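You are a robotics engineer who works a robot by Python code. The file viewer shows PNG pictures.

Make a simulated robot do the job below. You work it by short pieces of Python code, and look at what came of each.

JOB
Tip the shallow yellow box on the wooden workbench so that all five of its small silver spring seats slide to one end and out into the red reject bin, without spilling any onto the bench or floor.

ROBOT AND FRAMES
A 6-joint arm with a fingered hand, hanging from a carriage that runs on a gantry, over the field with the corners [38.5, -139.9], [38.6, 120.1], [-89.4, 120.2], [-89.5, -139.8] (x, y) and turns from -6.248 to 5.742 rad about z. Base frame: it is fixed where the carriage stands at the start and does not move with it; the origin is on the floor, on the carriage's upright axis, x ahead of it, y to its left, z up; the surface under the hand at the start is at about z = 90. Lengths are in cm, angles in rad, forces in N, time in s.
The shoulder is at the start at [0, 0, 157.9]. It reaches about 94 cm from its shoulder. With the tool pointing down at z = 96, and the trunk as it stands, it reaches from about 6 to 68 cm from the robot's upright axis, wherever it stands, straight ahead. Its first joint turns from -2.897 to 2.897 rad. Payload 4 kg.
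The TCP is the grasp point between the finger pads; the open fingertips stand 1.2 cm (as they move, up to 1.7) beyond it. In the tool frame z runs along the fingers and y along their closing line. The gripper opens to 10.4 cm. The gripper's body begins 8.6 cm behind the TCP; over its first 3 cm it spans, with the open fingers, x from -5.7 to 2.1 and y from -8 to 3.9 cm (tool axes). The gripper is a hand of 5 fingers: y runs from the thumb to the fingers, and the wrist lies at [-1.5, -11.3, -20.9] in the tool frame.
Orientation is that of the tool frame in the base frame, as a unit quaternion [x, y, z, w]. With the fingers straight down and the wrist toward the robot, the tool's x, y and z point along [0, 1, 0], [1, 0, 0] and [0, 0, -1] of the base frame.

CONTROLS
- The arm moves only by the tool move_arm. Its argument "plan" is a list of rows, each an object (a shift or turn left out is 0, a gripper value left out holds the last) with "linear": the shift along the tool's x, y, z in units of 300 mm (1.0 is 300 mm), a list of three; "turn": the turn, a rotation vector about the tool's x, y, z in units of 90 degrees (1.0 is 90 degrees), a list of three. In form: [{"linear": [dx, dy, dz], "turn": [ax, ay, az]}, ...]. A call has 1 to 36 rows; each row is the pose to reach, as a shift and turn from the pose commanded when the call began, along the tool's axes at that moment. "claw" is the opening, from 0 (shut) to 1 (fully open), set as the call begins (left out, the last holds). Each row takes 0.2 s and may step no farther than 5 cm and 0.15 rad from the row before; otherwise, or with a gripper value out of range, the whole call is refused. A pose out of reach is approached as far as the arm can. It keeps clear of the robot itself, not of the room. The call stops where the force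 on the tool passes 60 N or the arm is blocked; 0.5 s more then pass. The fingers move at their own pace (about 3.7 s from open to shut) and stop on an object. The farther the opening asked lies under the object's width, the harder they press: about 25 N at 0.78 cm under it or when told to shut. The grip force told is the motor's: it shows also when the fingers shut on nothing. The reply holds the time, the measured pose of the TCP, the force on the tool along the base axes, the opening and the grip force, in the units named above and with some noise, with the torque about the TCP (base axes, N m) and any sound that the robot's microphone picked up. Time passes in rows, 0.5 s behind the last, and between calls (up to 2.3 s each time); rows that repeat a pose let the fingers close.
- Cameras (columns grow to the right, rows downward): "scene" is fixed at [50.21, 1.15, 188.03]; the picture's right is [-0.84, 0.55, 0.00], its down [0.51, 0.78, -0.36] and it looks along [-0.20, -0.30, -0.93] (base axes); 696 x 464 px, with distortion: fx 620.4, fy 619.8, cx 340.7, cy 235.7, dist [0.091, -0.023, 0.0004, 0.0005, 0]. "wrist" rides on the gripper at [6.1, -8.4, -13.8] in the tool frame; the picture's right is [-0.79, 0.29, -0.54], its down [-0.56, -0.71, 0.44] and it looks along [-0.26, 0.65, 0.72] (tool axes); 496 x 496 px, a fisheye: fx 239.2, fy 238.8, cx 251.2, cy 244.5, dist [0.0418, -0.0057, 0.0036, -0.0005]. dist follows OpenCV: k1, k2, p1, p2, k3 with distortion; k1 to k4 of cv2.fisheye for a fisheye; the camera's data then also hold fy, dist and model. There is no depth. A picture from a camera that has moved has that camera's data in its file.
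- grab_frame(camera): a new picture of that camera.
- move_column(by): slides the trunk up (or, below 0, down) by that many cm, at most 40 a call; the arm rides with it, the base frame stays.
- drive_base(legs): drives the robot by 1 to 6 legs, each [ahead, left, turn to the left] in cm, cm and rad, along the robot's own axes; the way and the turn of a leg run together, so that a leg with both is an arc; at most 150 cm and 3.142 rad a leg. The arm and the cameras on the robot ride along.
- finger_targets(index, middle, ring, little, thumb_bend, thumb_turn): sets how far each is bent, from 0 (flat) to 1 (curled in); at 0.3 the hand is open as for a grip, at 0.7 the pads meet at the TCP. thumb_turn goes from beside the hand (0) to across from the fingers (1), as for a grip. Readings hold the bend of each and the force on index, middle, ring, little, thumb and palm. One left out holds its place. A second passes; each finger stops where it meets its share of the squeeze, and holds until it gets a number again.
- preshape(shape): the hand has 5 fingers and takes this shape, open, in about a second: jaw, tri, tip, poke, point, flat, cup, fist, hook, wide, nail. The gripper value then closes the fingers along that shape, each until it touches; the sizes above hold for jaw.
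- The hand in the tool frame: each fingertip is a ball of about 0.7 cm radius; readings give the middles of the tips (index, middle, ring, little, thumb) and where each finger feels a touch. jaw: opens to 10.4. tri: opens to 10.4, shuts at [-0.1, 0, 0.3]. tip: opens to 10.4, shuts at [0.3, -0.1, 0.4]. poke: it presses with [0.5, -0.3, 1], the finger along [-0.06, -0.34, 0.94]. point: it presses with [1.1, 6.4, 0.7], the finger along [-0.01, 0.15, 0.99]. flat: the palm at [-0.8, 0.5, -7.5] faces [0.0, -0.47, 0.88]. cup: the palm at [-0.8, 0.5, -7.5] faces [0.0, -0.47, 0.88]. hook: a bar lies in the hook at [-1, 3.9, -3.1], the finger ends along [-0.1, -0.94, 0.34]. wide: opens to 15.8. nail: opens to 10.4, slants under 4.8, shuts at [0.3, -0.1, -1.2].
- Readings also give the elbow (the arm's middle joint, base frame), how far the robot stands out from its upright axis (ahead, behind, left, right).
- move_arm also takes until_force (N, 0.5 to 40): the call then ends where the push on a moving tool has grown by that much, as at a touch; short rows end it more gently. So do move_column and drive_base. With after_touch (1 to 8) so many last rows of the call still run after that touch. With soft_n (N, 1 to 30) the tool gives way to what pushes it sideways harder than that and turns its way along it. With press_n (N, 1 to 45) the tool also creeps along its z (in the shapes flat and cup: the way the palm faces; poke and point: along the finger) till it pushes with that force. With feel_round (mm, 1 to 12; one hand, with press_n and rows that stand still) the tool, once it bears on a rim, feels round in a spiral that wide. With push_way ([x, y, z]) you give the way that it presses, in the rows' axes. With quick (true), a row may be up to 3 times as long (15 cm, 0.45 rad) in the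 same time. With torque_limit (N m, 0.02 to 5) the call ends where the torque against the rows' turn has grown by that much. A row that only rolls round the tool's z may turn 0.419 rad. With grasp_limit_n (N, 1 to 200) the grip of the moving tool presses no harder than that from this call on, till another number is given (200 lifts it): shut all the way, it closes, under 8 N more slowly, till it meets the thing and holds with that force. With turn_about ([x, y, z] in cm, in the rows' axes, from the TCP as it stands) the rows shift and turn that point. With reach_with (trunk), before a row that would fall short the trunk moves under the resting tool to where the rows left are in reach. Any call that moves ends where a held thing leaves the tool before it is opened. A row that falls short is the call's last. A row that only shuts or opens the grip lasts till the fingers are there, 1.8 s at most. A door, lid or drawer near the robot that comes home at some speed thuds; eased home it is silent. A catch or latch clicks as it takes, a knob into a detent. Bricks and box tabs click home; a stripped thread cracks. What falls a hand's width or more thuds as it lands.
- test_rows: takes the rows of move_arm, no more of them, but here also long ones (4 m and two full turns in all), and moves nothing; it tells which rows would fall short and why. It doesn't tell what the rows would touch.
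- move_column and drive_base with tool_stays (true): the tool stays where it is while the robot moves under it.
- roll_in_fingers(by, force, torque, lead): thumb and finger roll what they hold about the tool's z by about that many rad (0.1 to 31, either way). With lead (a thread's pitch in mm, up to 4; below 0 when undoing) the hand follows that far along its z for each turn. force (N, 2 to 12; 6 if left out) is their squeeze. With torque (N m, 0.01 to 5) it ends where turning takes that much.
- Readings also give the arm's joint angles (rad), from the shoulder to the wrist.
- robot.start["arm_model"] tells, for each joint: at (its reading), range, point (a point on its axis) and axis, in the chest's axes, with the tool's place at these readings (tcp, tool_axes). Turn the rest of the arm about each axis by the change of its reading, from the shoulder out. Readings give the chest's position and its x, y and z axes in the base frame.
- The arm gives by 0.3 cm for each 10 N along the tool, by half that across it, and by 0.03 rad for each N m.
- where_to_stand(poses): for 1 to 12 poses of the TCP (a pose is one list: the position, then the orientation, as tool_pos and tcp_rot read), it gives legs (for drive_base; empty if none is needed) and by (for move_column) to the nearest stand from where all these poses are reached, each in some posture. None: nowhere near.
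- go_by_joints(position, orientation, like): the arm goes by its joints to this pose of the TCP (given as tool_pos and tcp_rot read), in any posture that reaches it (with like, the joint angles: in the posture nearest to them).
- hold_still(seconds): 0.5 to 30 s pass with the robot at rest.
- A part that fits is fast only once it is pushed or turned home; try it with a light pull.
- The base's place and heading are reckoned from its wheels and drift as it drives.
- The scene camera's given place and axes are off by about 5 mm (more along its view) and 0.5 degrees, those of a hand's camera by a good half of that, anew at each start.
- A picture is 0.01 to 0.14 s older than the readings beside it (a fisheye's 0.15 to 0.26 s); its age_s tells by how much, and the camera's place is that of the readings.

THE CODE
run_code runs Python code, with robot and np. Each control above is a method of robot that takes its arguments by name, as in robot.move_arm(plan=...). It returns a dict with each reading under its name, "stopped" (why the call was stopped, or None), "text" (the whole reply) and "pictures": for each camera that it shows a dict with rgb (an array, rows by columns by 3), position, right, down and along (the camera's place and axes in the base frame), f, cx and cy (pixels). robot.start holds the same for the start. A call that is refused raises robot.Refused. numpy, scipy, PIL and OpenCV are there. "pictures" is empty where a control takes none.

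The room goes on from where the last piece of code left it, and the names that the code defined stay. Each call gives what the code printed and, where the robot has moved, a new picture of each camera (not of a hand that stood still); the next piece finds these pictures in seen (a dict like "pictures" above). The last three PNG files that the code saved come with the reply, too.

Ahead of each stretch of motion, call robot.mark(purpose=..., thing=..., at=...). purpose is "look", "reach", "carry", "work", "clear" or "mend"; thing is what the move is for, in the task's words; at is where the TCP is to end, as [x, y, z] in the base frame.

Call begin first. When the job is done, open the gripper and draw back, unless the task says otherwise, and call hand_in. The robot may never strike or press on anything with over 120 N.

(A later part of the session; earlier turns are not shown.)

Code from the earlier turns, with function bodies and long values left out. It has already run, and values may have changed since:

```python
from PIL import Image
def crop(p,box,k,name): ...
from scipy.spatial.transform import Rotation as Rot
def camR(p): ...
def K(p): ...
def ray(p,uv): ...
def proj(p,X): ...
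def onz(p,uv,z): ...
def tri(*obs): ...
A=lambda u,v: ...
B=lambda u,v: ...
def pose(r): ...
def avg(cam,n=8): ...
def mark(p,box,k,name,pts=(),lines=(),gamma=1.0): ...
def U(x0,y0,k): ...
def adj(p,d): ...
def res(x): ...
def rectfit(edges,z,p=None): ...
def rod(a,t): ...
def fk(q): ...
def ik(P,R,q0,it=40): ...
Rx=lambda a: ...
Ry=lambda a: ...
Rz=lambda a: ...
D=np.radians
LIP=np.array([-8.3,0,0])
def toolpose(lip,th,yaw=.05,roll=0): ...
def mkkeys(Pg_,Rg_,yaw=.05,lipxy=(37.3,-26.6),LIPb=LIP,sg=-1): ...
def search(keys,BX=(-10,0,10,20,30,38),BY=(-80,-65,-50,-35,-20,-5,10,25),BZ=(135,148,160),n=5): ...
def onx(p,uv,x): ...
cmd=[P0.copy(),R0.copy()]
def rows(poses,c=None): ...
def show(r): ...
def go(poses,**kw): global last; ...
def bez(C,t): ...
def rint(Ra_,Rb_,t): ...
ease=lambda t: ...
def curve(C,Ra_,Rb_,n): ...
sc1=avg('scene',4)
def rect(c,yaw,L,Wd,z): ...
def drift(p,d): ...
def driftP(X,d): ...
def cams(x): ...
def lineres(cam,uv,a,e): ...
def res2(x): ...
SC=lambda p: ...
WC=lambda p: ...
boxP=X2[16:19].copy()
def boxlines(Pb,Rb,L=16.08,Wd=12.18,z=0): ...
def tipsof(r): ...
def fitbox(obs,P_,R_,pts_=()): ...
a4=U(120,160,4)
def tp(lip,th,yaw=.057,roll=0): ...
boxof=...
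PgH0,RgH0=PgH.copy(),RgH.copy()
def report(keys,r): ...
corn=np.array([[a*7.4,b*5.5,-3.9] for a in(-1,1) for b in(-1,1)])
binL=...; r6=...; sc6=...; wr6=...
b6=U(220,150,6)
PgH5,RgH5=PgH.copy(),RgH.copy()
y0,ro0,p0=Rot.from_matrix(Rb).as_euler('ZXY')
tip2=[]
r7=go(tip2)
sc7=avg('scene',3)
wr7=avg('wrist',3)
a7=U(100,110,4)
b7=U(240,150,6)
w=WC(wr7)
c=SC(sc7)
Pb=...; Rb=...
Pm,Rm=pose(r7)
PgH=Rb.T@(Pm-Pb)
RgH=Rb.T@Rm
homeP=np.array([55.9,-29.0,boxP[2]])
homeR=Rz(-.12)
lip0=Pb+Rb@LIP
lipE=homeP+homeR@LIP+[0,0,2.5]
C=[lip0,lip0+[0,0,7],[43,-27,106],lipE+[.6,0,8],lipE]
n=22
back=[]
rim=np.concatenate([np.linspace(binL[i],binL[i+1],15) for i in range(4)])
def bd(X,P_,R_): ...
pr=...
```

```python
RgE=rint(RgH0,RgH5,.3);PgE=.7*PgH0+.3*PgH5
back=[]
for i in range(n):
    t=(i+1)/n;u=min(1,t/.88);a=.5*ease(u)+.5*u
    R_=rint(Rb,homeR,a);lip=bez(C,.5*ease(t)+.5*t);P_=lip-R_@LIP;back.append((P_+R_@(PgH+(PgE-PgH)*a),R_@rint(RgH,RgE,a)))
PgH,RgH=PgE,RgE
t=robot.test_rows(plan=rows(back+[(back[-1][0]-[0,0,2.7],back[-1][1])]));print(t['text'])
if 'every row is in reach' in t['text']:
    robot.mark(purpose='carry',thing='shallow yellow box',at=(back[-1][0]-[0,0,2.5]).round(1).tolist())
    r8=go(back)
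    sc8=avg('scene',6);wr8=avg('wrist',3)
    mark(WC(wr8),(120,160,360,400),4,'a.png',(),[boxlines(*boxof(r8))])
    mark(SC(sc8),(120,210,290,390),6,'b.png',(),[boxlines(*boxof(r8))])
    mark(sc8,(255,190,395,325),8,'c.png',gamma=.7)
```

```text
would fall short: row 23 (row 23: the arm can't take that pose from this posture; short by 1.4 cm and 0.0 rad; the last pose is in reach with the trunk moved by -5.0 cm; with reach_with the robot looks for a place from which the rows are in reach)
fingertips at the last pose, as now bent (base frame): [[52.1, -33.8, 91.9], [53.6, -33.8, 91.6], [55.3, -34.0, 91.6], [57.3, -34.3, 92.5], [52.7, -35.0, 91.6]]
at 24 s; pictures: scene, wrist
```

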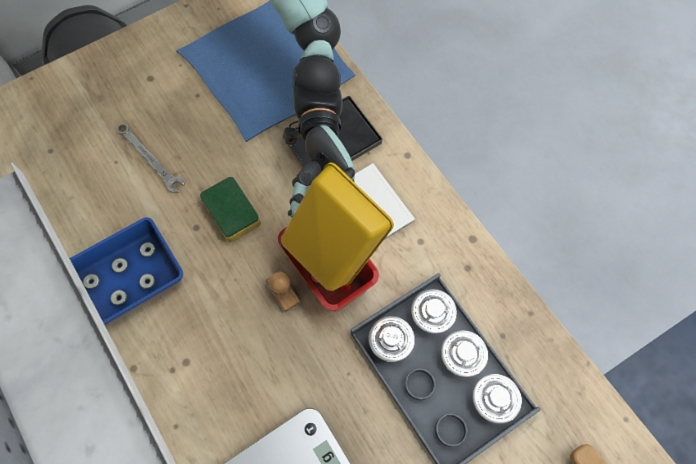

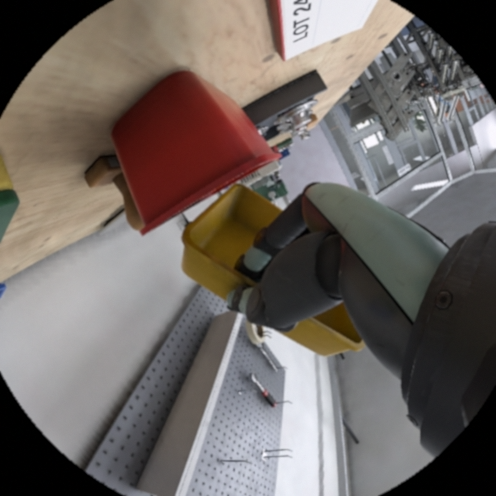

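```python
homeR=Rz(-.14);lipE=homeP+homeR@LIP+[0,0,2.8];C=[lip0,lip0+[0,0,7],[43,-27,106],lipE+[.6,0,8],lipE]
Pm,Rm=pose(r7);Pg7=Rb.T@(Pm-Pb);Rg7=Rb.T@Rm
back=[]
for i in range(n):
    t=(i+1)/n;u=min(1,t/.88);a=.5*ease(u)+.5*u
    R_=rint(Rb,homeR,a);lip=bez(C,.5*ease(t)+.5*t);P_=lip-R_@LIP;back.append((P_+R_@(Pg7+(PgE-Pg7)*a),R_@rint(Rg7,RgE,a)))
report(back[::3],r7)
t=robot.test_rows(plan=rows(back));print(t['text'])
if 'every row is in reach' in t['text']:
    robot.mark(purpose='carry',thing='shallow yellow box',at=(back[-1][0]-[0,0,2.8]).round(1).tolist())
    r8=go(back)
    sc8=avg('scene',6);wr8=avg('wrist',3)
    mark(WC(wr8),(120,160,360,400),4,'a.png',(),[boxlines(*boxof(r8))])
    mark(SC(sc8),(120,210,290,390),6,'b.png',(),[boxlines(*boxof(r8))])
    mark(sc8,(255,190,395,325),8,'c.png',gamma=.7)
```

```text
[ 37.4 -32.3 105.7] [-1.65 -0.12  1.33  0.62  0.3  -1.72] 0.0 0.26 J5 [ 18. -57. 108.] wrist [ 23. -51. 106.] cam [ 30.1 -46.6  99.3]
[ 39.5 -32.3 107.9] [-1.54 -0.18  1.61  0.48 -0.02 -1.63] 0.0 0.3 J5 [ 21. -57. 113.] wrist [ 25. -51. 112.] cam [ 30.3 -46.5 104. ]
[ 42.8 -32.5 109.1] [-1.28 -0.18  1.81  0.2  -0.38 -1.38] 0.0 0.28 J5 [ 26. -57. 118.] wrist [ 30. -50. 119.] cam [ 32.5 -46.3 108.8]
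[ 46.8 -32.9 108.3] [-0.92 -0.08  1.83 -0.32 -0.66 -0.91] 0.0001 0.27 J5 [ 36. -58. 121.] wrist [ 38. -50. 122.] cam [ 36.6 -46.3 112.2]
[ 50.2 -33.5 105.7] [-0.65  0.11  1.62 -0.84 -0.7  -0.38] 0.0 0.34 J5 [ 46. -58. 121.] wrist [ 47. -51. 122.] cam [ 41.8 -46.5 113.2]
[ 52.2 -34.  101.8] [-0.51  0.28  1.26 -1.06 -0.59 -0.14] 0.0 0.38 J5 [ 54. -59. 118.] wrist [ 54. -51. 118.] cam [ 46.2 -46.8 111.7]
[ 52.7 -34.3  97.8] [-0.46  0.44  0.81 -1.1  -0.45 -0.15] 0.0 0.22 J5 [ 58. -60. 114.] wrist [ 58. -52. 113.] cam [ 48.9 -47.1 108.8]
[ 52.7 -34.4  95. ] [-0.46  0.52  0.55 -1.04 -0.36 -0.3 ] 0.0 0.13 J5 [ 58. -60. 112.] wrist [ 58. -52. 110.] cam [ 49.1 -47.2 106.1]
every row is in reach
fingertips at the last pose, as now bent (base frame): [[52.0, -33.7, 94.9], [53.5, -33.8, 94.6], [55.2, -34.0, 94.6], [57.2, -34.4, 95.5], [52.6, -34.9, 94.6]]
t: 29.1
tool_pos: [52.62, -34.35, 95.14]
tcp_rot: [-0.008, 0.981, 0.169, -0.092]
contact_force: [-0.7, 0.4, -1.1]
wrist_torque: [-0.06, 0.03, 0.0]
width: 0.01
gripper_force: 24.5
shape: jaw
bend: [0.7, 0.71, 0.71, 0.72, 0.7, 1.0]
finger forces: [14.6, 4.0, 2.0, 0.6, 21.0, 0.0]
fingertips: [[0.59, 0.4, 0.44], [-1.03, 0.39, 0.39], [-2.68, 0.32, 0.05], [-4.46, 0.32, -1.21], [0.0, -0.72, 0.24]]
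touch: [[0.61, 0.15, 0.43], [-0.89, -0.17, 0.26], [-2.53, -0.25, -0.06], [-4.37, -0.31, -1.37], [-0.17, -0.34, 0.31]]
joint angles: [1.161, 0.518, 0.0, 0.564, -1.044, -0.372, -0.288]
elbow: [39.82, -68.23, 127.02]
joints allow a turn about the tool's z of: [2.967, 0.0]
trunk travel left (down, up): [-52.9, 6.9]
robot x, y, heading: [20.27, -77.71, 1.625]
stands out: [45.4, 9.4, 9.6, 44.4]
chest position: [20.11, -77.96, 157.96]
chest axes: [[-0.0496, 0.9988, 0.0], [-0.9988, -0.0496, 0.0], [0.0, 0.0, 1.0]]
at 29 s; pictures: scene, wrist, a.png, b.png, c.png
```

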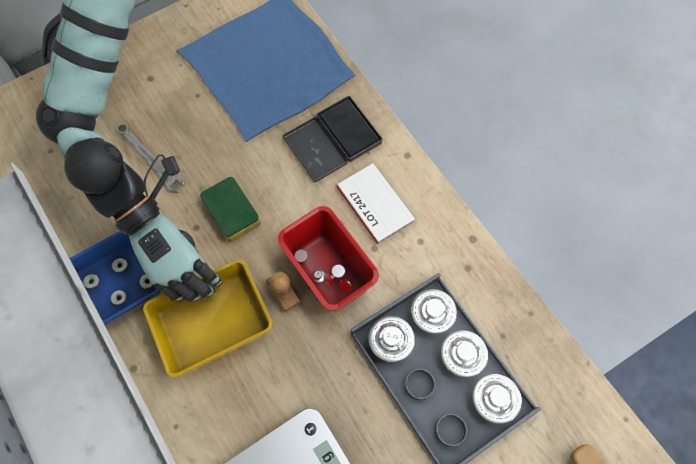

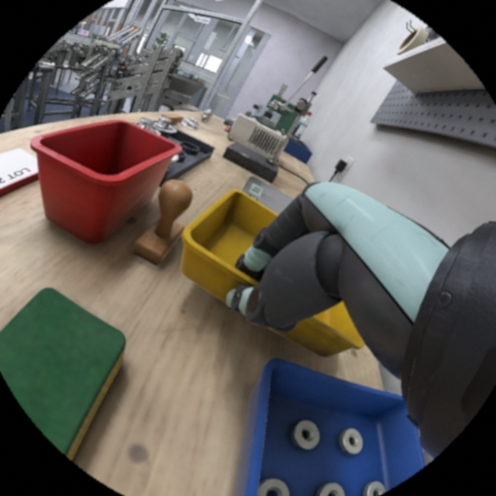

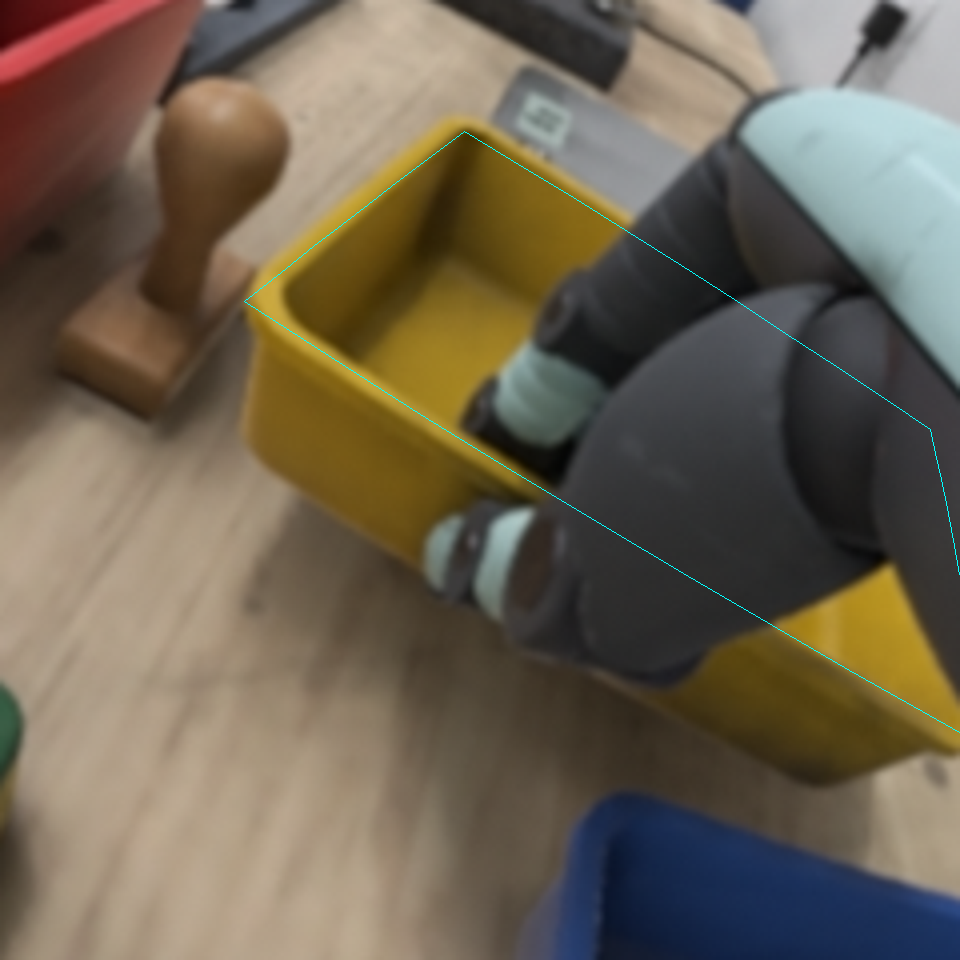

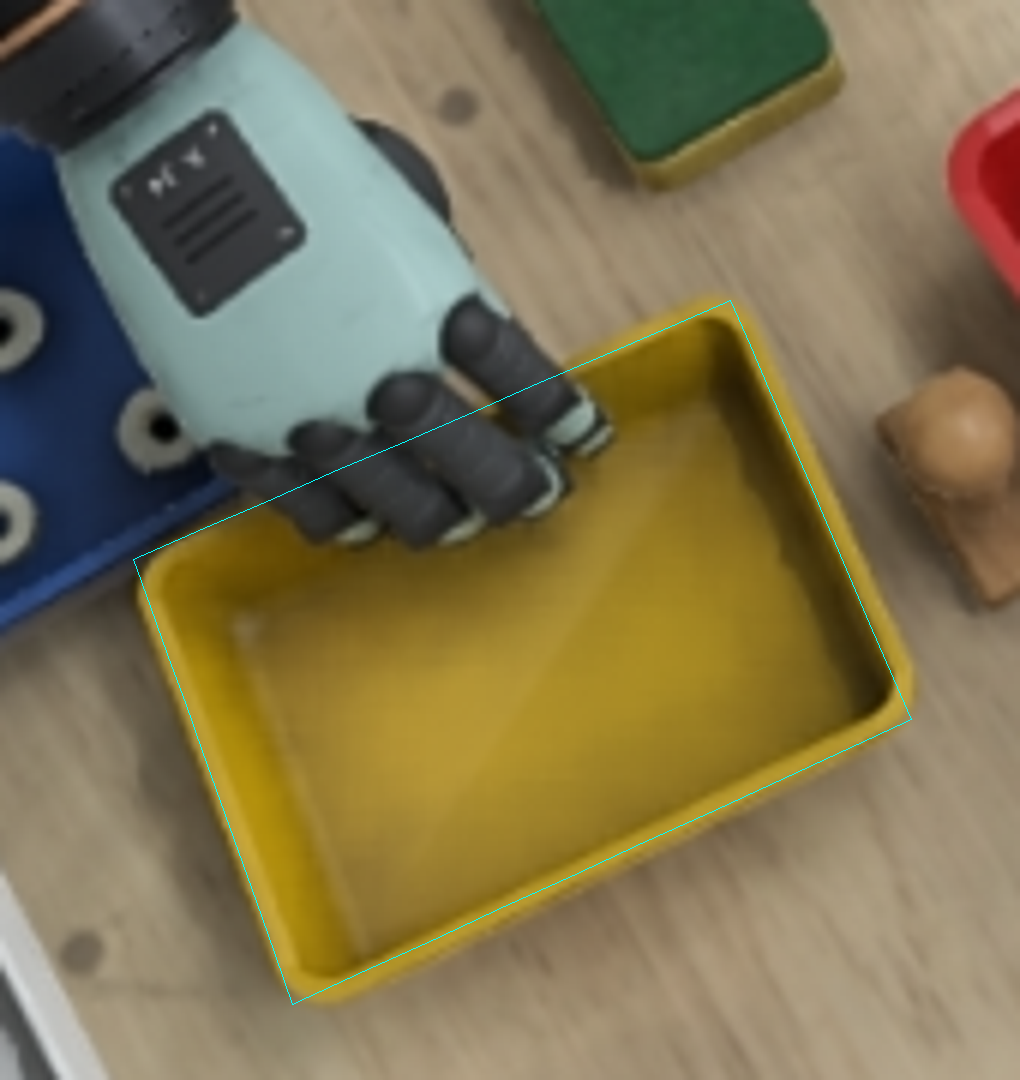

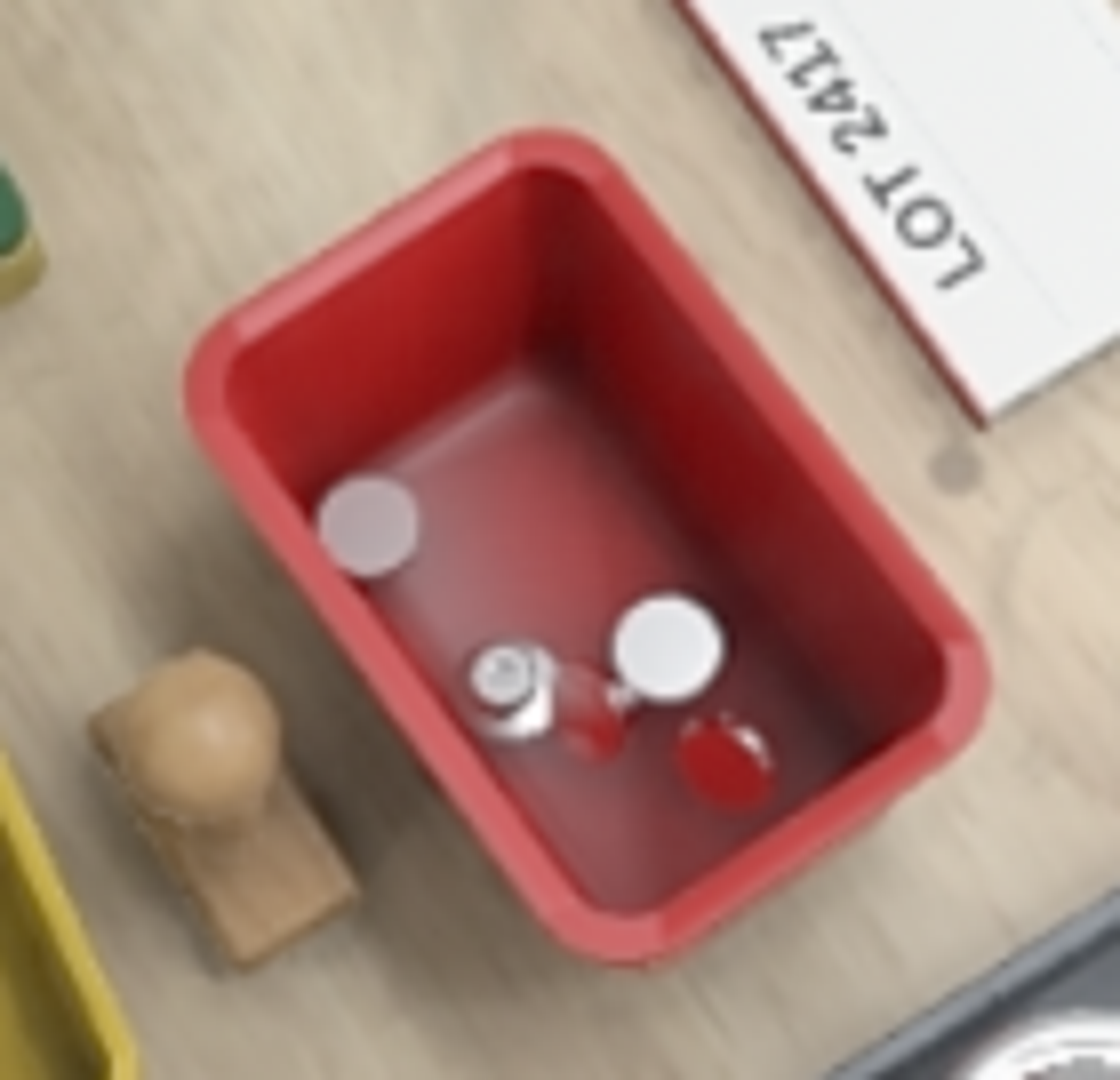

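```python
robot.mark(purpose='carry',thing='shallow yellow box',at=[52.6,-34.4,92.4])
r9=robot.move_column(by=-2.8,until_force=4);show(r9);cmd[:]=pose(r9)
```

```text
t: 31.3
tool_pos: [52.71, -34.29, 92.4]
tcp_rot: [-0.009, 0.982, 0.168, -0.091]
contact_force: [0.0, 0.3, -0.3]
wrist_torque: [-0.07, -0.07, 0.01]
width: 0.01
gripper_force: 25.2
shape: jaw
bend: [0.7, 0.71, 0.71, 0.72, 0.7, 1.0]
finger forces: [14.3, 4.0, 2.3, 0.6, 21.2, 0.0]
fingertips: [[0.59, 0.4, 0.44], [-1.03, 0.39, 0.39], [-2.68, 0.32, 0.05], [-4.46, 0.32, -1.21], [0.0, -0.72, 0.24]]
touch: [[0.64, 0.07, 0.41], [-0.89, -0.15, 0.33], [-2.52, -0.17, -0.06], [-4.34, -0.31, -1.33], [-0.07, -0.34, 0.38]]
joint angles: [1.161, 0.515, 0.0, 0.572, -1.044, -0.374, -0.286]
elbow: [39.66, -68.28, 124.32]
trunk travel left (down, up): [-50.1, 9.7]
robot x, y, heading: [20.27, -77.71, 1.625]
stands out: [45.4, 9.4, 9.6, 44.3]
chest position: [20.13, -77.78, 155.14]
chest axes: [[-0.0496, 0.9988, 0.0], [-0.9988, -0.0496, 0.0], [0.0, 0.0, 1.0]]
at 31 s; pictures: scene, wrist
```

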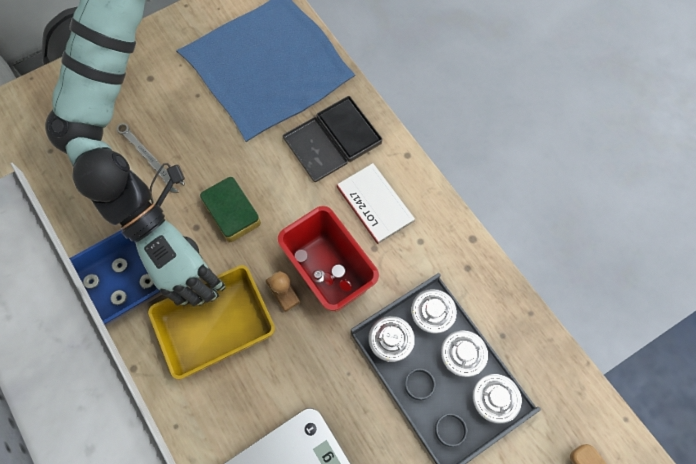

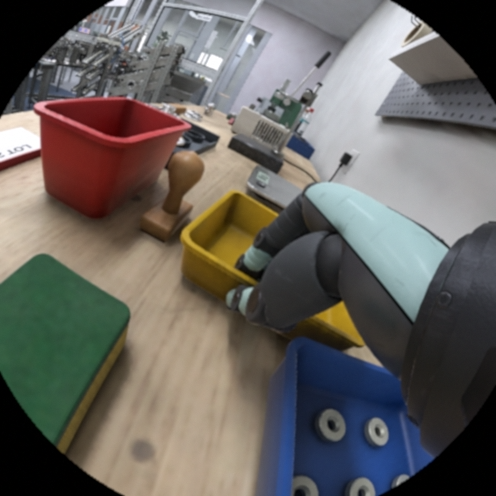

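```python
P_,R_=cmd[0].copy(),cmd[1].copy();PE=np.array([46.,-40,108])
out=[(P_,R_)]*4+curve([P_,P_+[0,-.8,7],P_+[-1,-2,12],PE],R_,Rz(-.1)@R_,13)
t=robot.test_rows(plan=rows(out));print(t['text'])
if 'every row is in reach' in t['text']:
    robot.mark(purpose='clear',thing='shallow yellow box',at=PE.tolist())
    r10=go(out,claw=1.0)
    scA=avg('scene',8)
    mark(scA,(275,220,375,320),10,'a.png',gamma=.7)
    Image.fromarray(np.concatenate([sc1['rgb'],scA['rgb']],0).astype(np.uint8)).resize((1044,1392),Image.BICUBIC).save('b.png')
```

```text
would fall short: row 17 (row 17: joint 4 at its end (1 is at the shoulder); short by 0.5 cm and 0.0 rad; the last pose is in reach with the trunk moved by 5.0 cm; with reach_with the robot looks for a place from which the rows are in reach)
fingertips at the last pose, as now bent (base frame): [[45.3, -39.3, 107.8], [46.9, -39.5, 107.5], [48.5, -39.8, 107.6], [50.5, -40.4, 108.5], [45.8, -40.5, 107.4]]
at 31 s; pictures: scene, wrist
```

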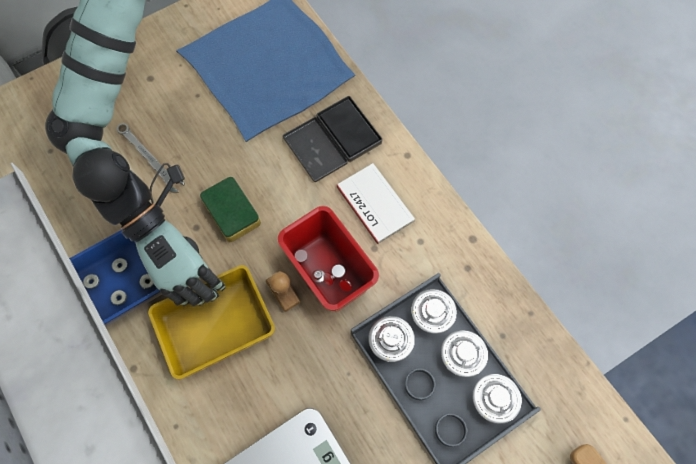

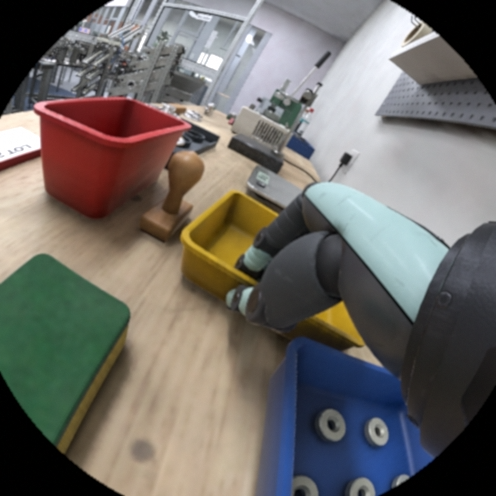

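```python
PE=np.array([46.,-38.5,108])
out=[(P_,R_)]*4+curve([P_,P_+[0,-.8,7],P_+[-1,-2,12],PE],R_,Ry(-.1)@Rz(-.2)@R_,13)
t=robot.test_rows(plan=rows(out));print(t['text'])
if 'every row is in reach' in t['text']:
    robot.mark(purpose='clear',thing='shallow yellow box',at=PE.tolist())
    r10=go(out,claw=1.0)
    scA=avg('scene',8)
    mark(scA,(275,220,375,320),10,'a.png',gamma=.7)
    Image.fromarray(np.concatenate([sc1['rgb'],scA['rgb']],0).astype(np.uint8)).resize((1044,1392),Image.BICUBIC).save('b.png')
```

```text
every row is in reach
fingertips at the last pose, as now bent (base frame): [[45.4, -37.8, 107.8], [47.0, -38.1, 107.6], [48.5, -38.6, 107.8], [50.3, -39.3, 108.9], [45.8, -39.0, 107.4]]
t: 38.6
tool_pos: [45.95, -38.48, 108.0]
tcp_rot: [0.082, 0.98, 0.18, -0.027]
contact_force: [0.0, 0.1, 0.4]
wrist_torque: [0.01, 0.01, 0.01]
width: 10.31
gripper_force: 0.2
shape: jaw
bend: [0.3, 0.3, 0.3, 0.29, 0.33, 0.98]
finger forces: [0.0, 0.0, 0.0, 0.0, 0.1, 0.0]
fingertips: [[1.06, 5.91, 0.36], [-1.03, 5.95, 0.34], [-3.03, 5.92, -0.01], [-5.47, 5.56, -1.91], [0.01, -5.91, 0.25]]
joint angles: [1.152, 0.054, 0.0, 1.859, -1.236, -0.717, 0.48]
elbow: [25.41, -75.13, 117.91]
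joints allow a turn about the tool's z of: [0.698, -0.175]
trunk travel left (down, up): [-50.1, 9.7]
robot x, y, heading: [20.27, -77.71, 1.625]
stands out: [44.9, 9.4, 9.4, 35.1]
chest position: [20.13, -77.78, 155.14]
chest axes: [[-0.0496, 0.9988, 0.0], [-0.9988, -0.0496, 0.0], [0.0, 0.0, 1.0]]
at 39 s; pictures: scene, wrist, a.png, b.png
```

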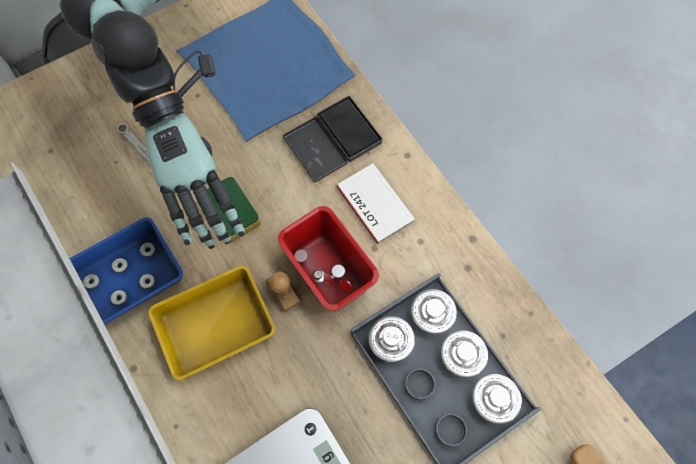

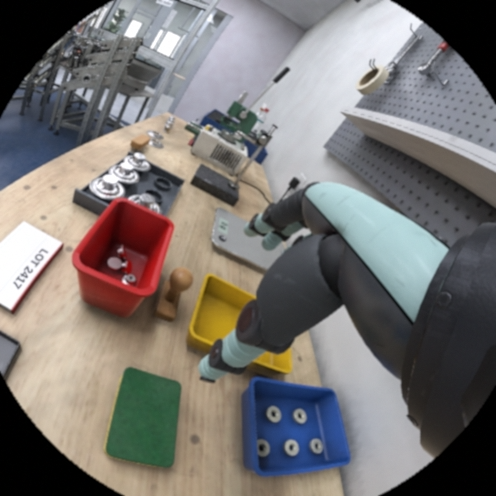

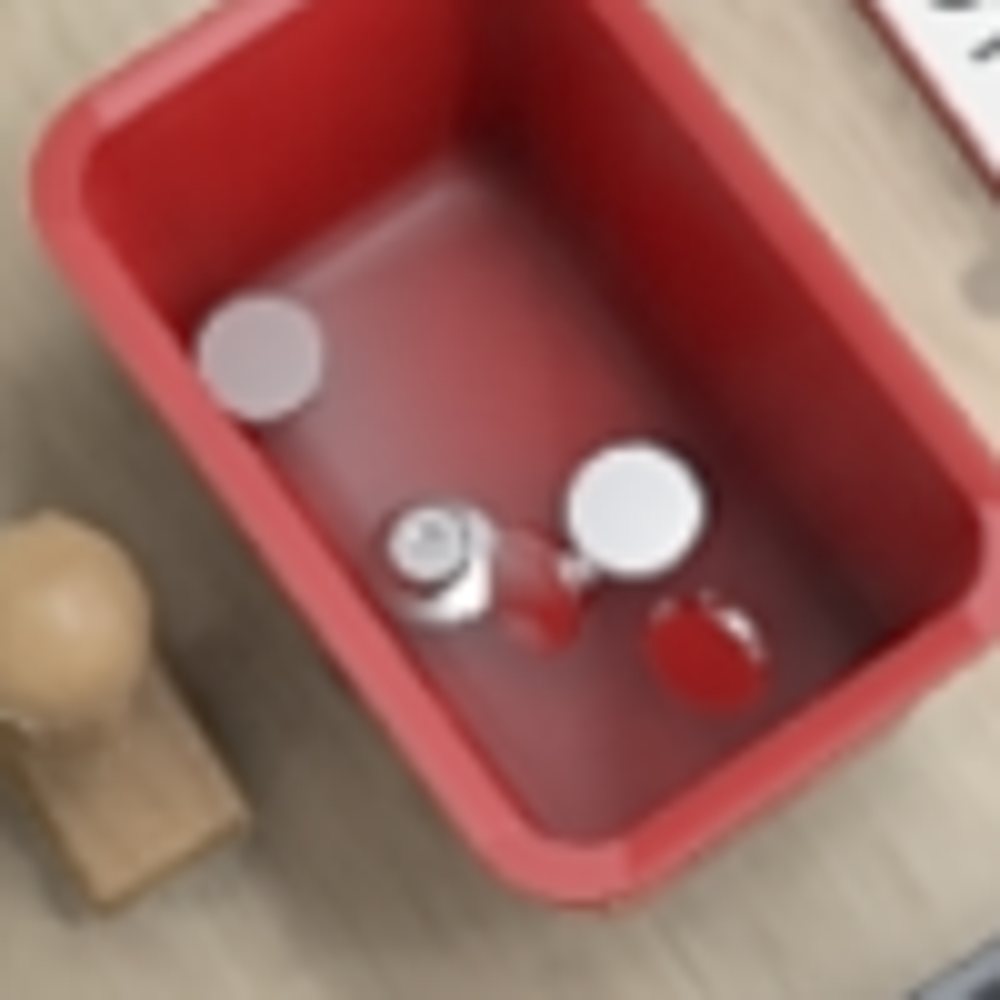

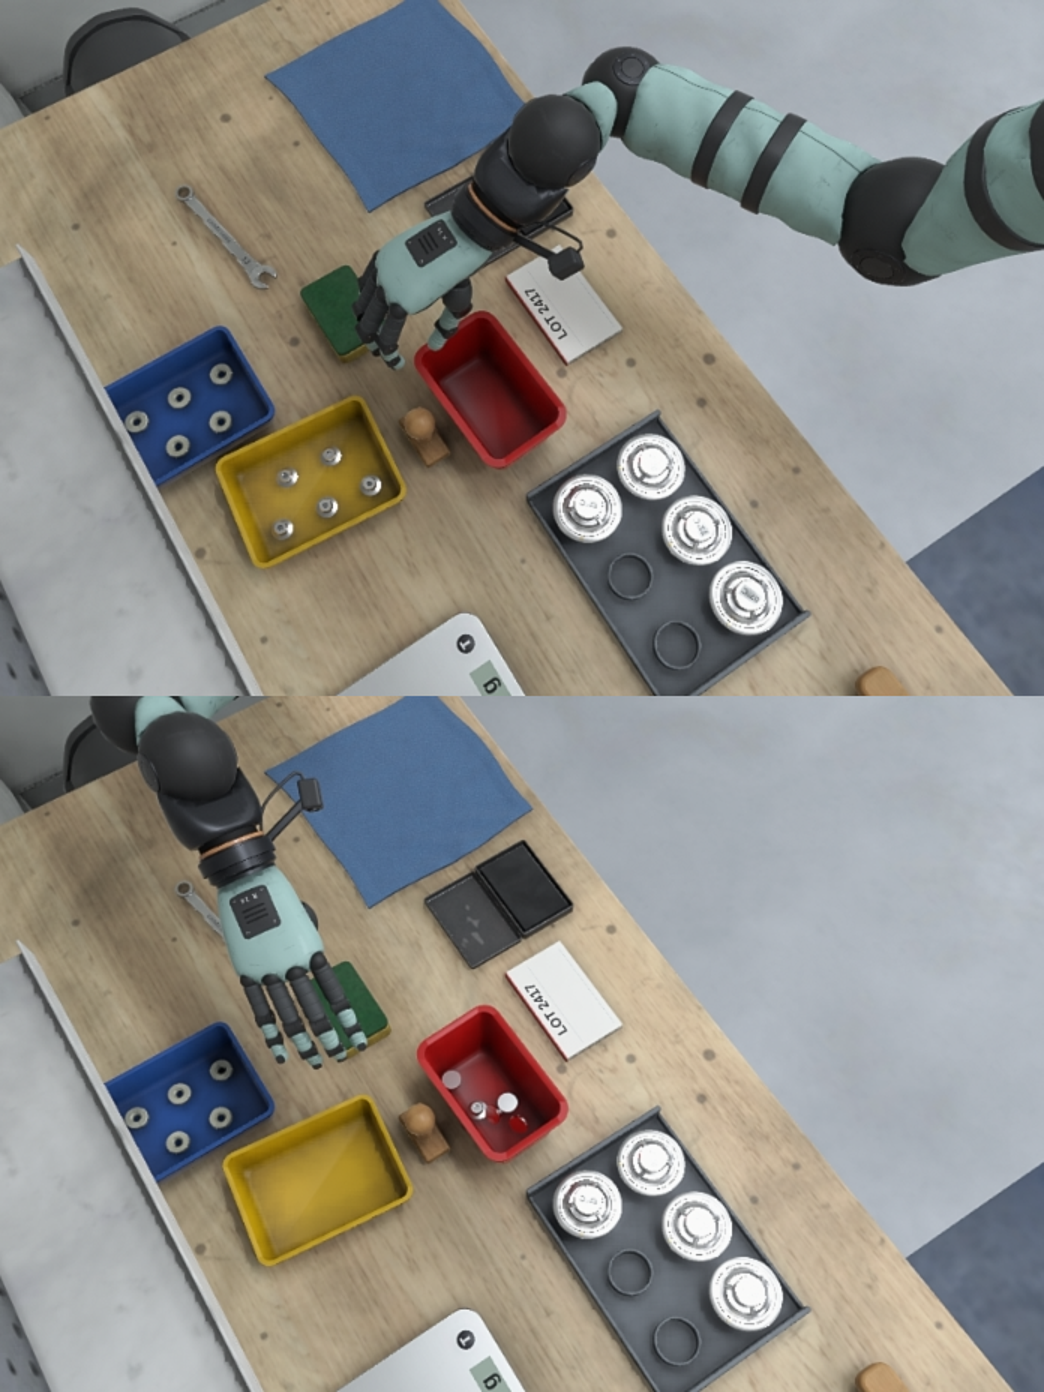

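```python
wrA=avg('wrist',8);e=U(275,220,10)
Xs=[onz(SC(scA),e(*u),91.2) for u in((260,357),(440,562),(635,510),(540,600),(708,655))];print(np.round(Xs,1))
mark(WC(wrA),(85,220,165,300),12,'a.png',Xs,gamma=.7)
```

```text
[[ 38.2 -31.3  91.2]
 [ 37.6 -26.7  91.2]
 [ 34.4 -25.7  91.2]
 [ 36.6 -25.2  91.2]
 [ 34.8 -22.9  91.2]]
at 39 s; pictures: a.png
```

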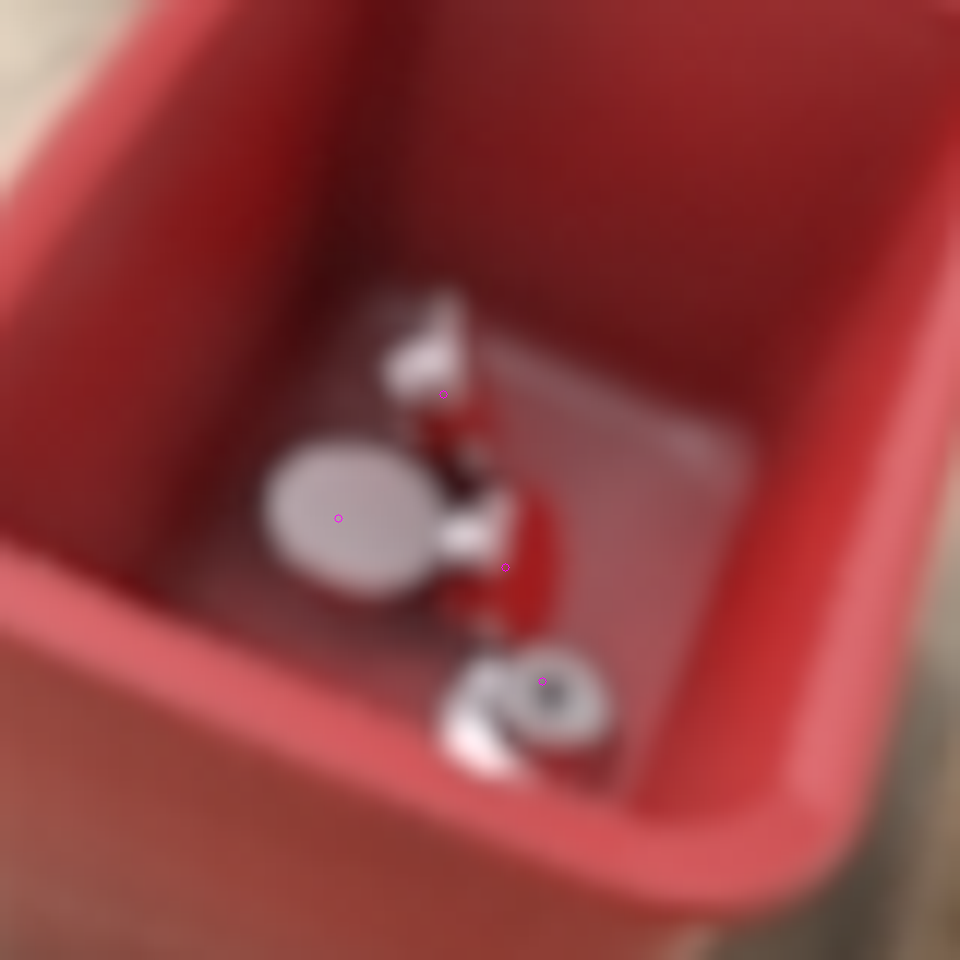

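Request:
hand_in()

```text
Handed in.
```

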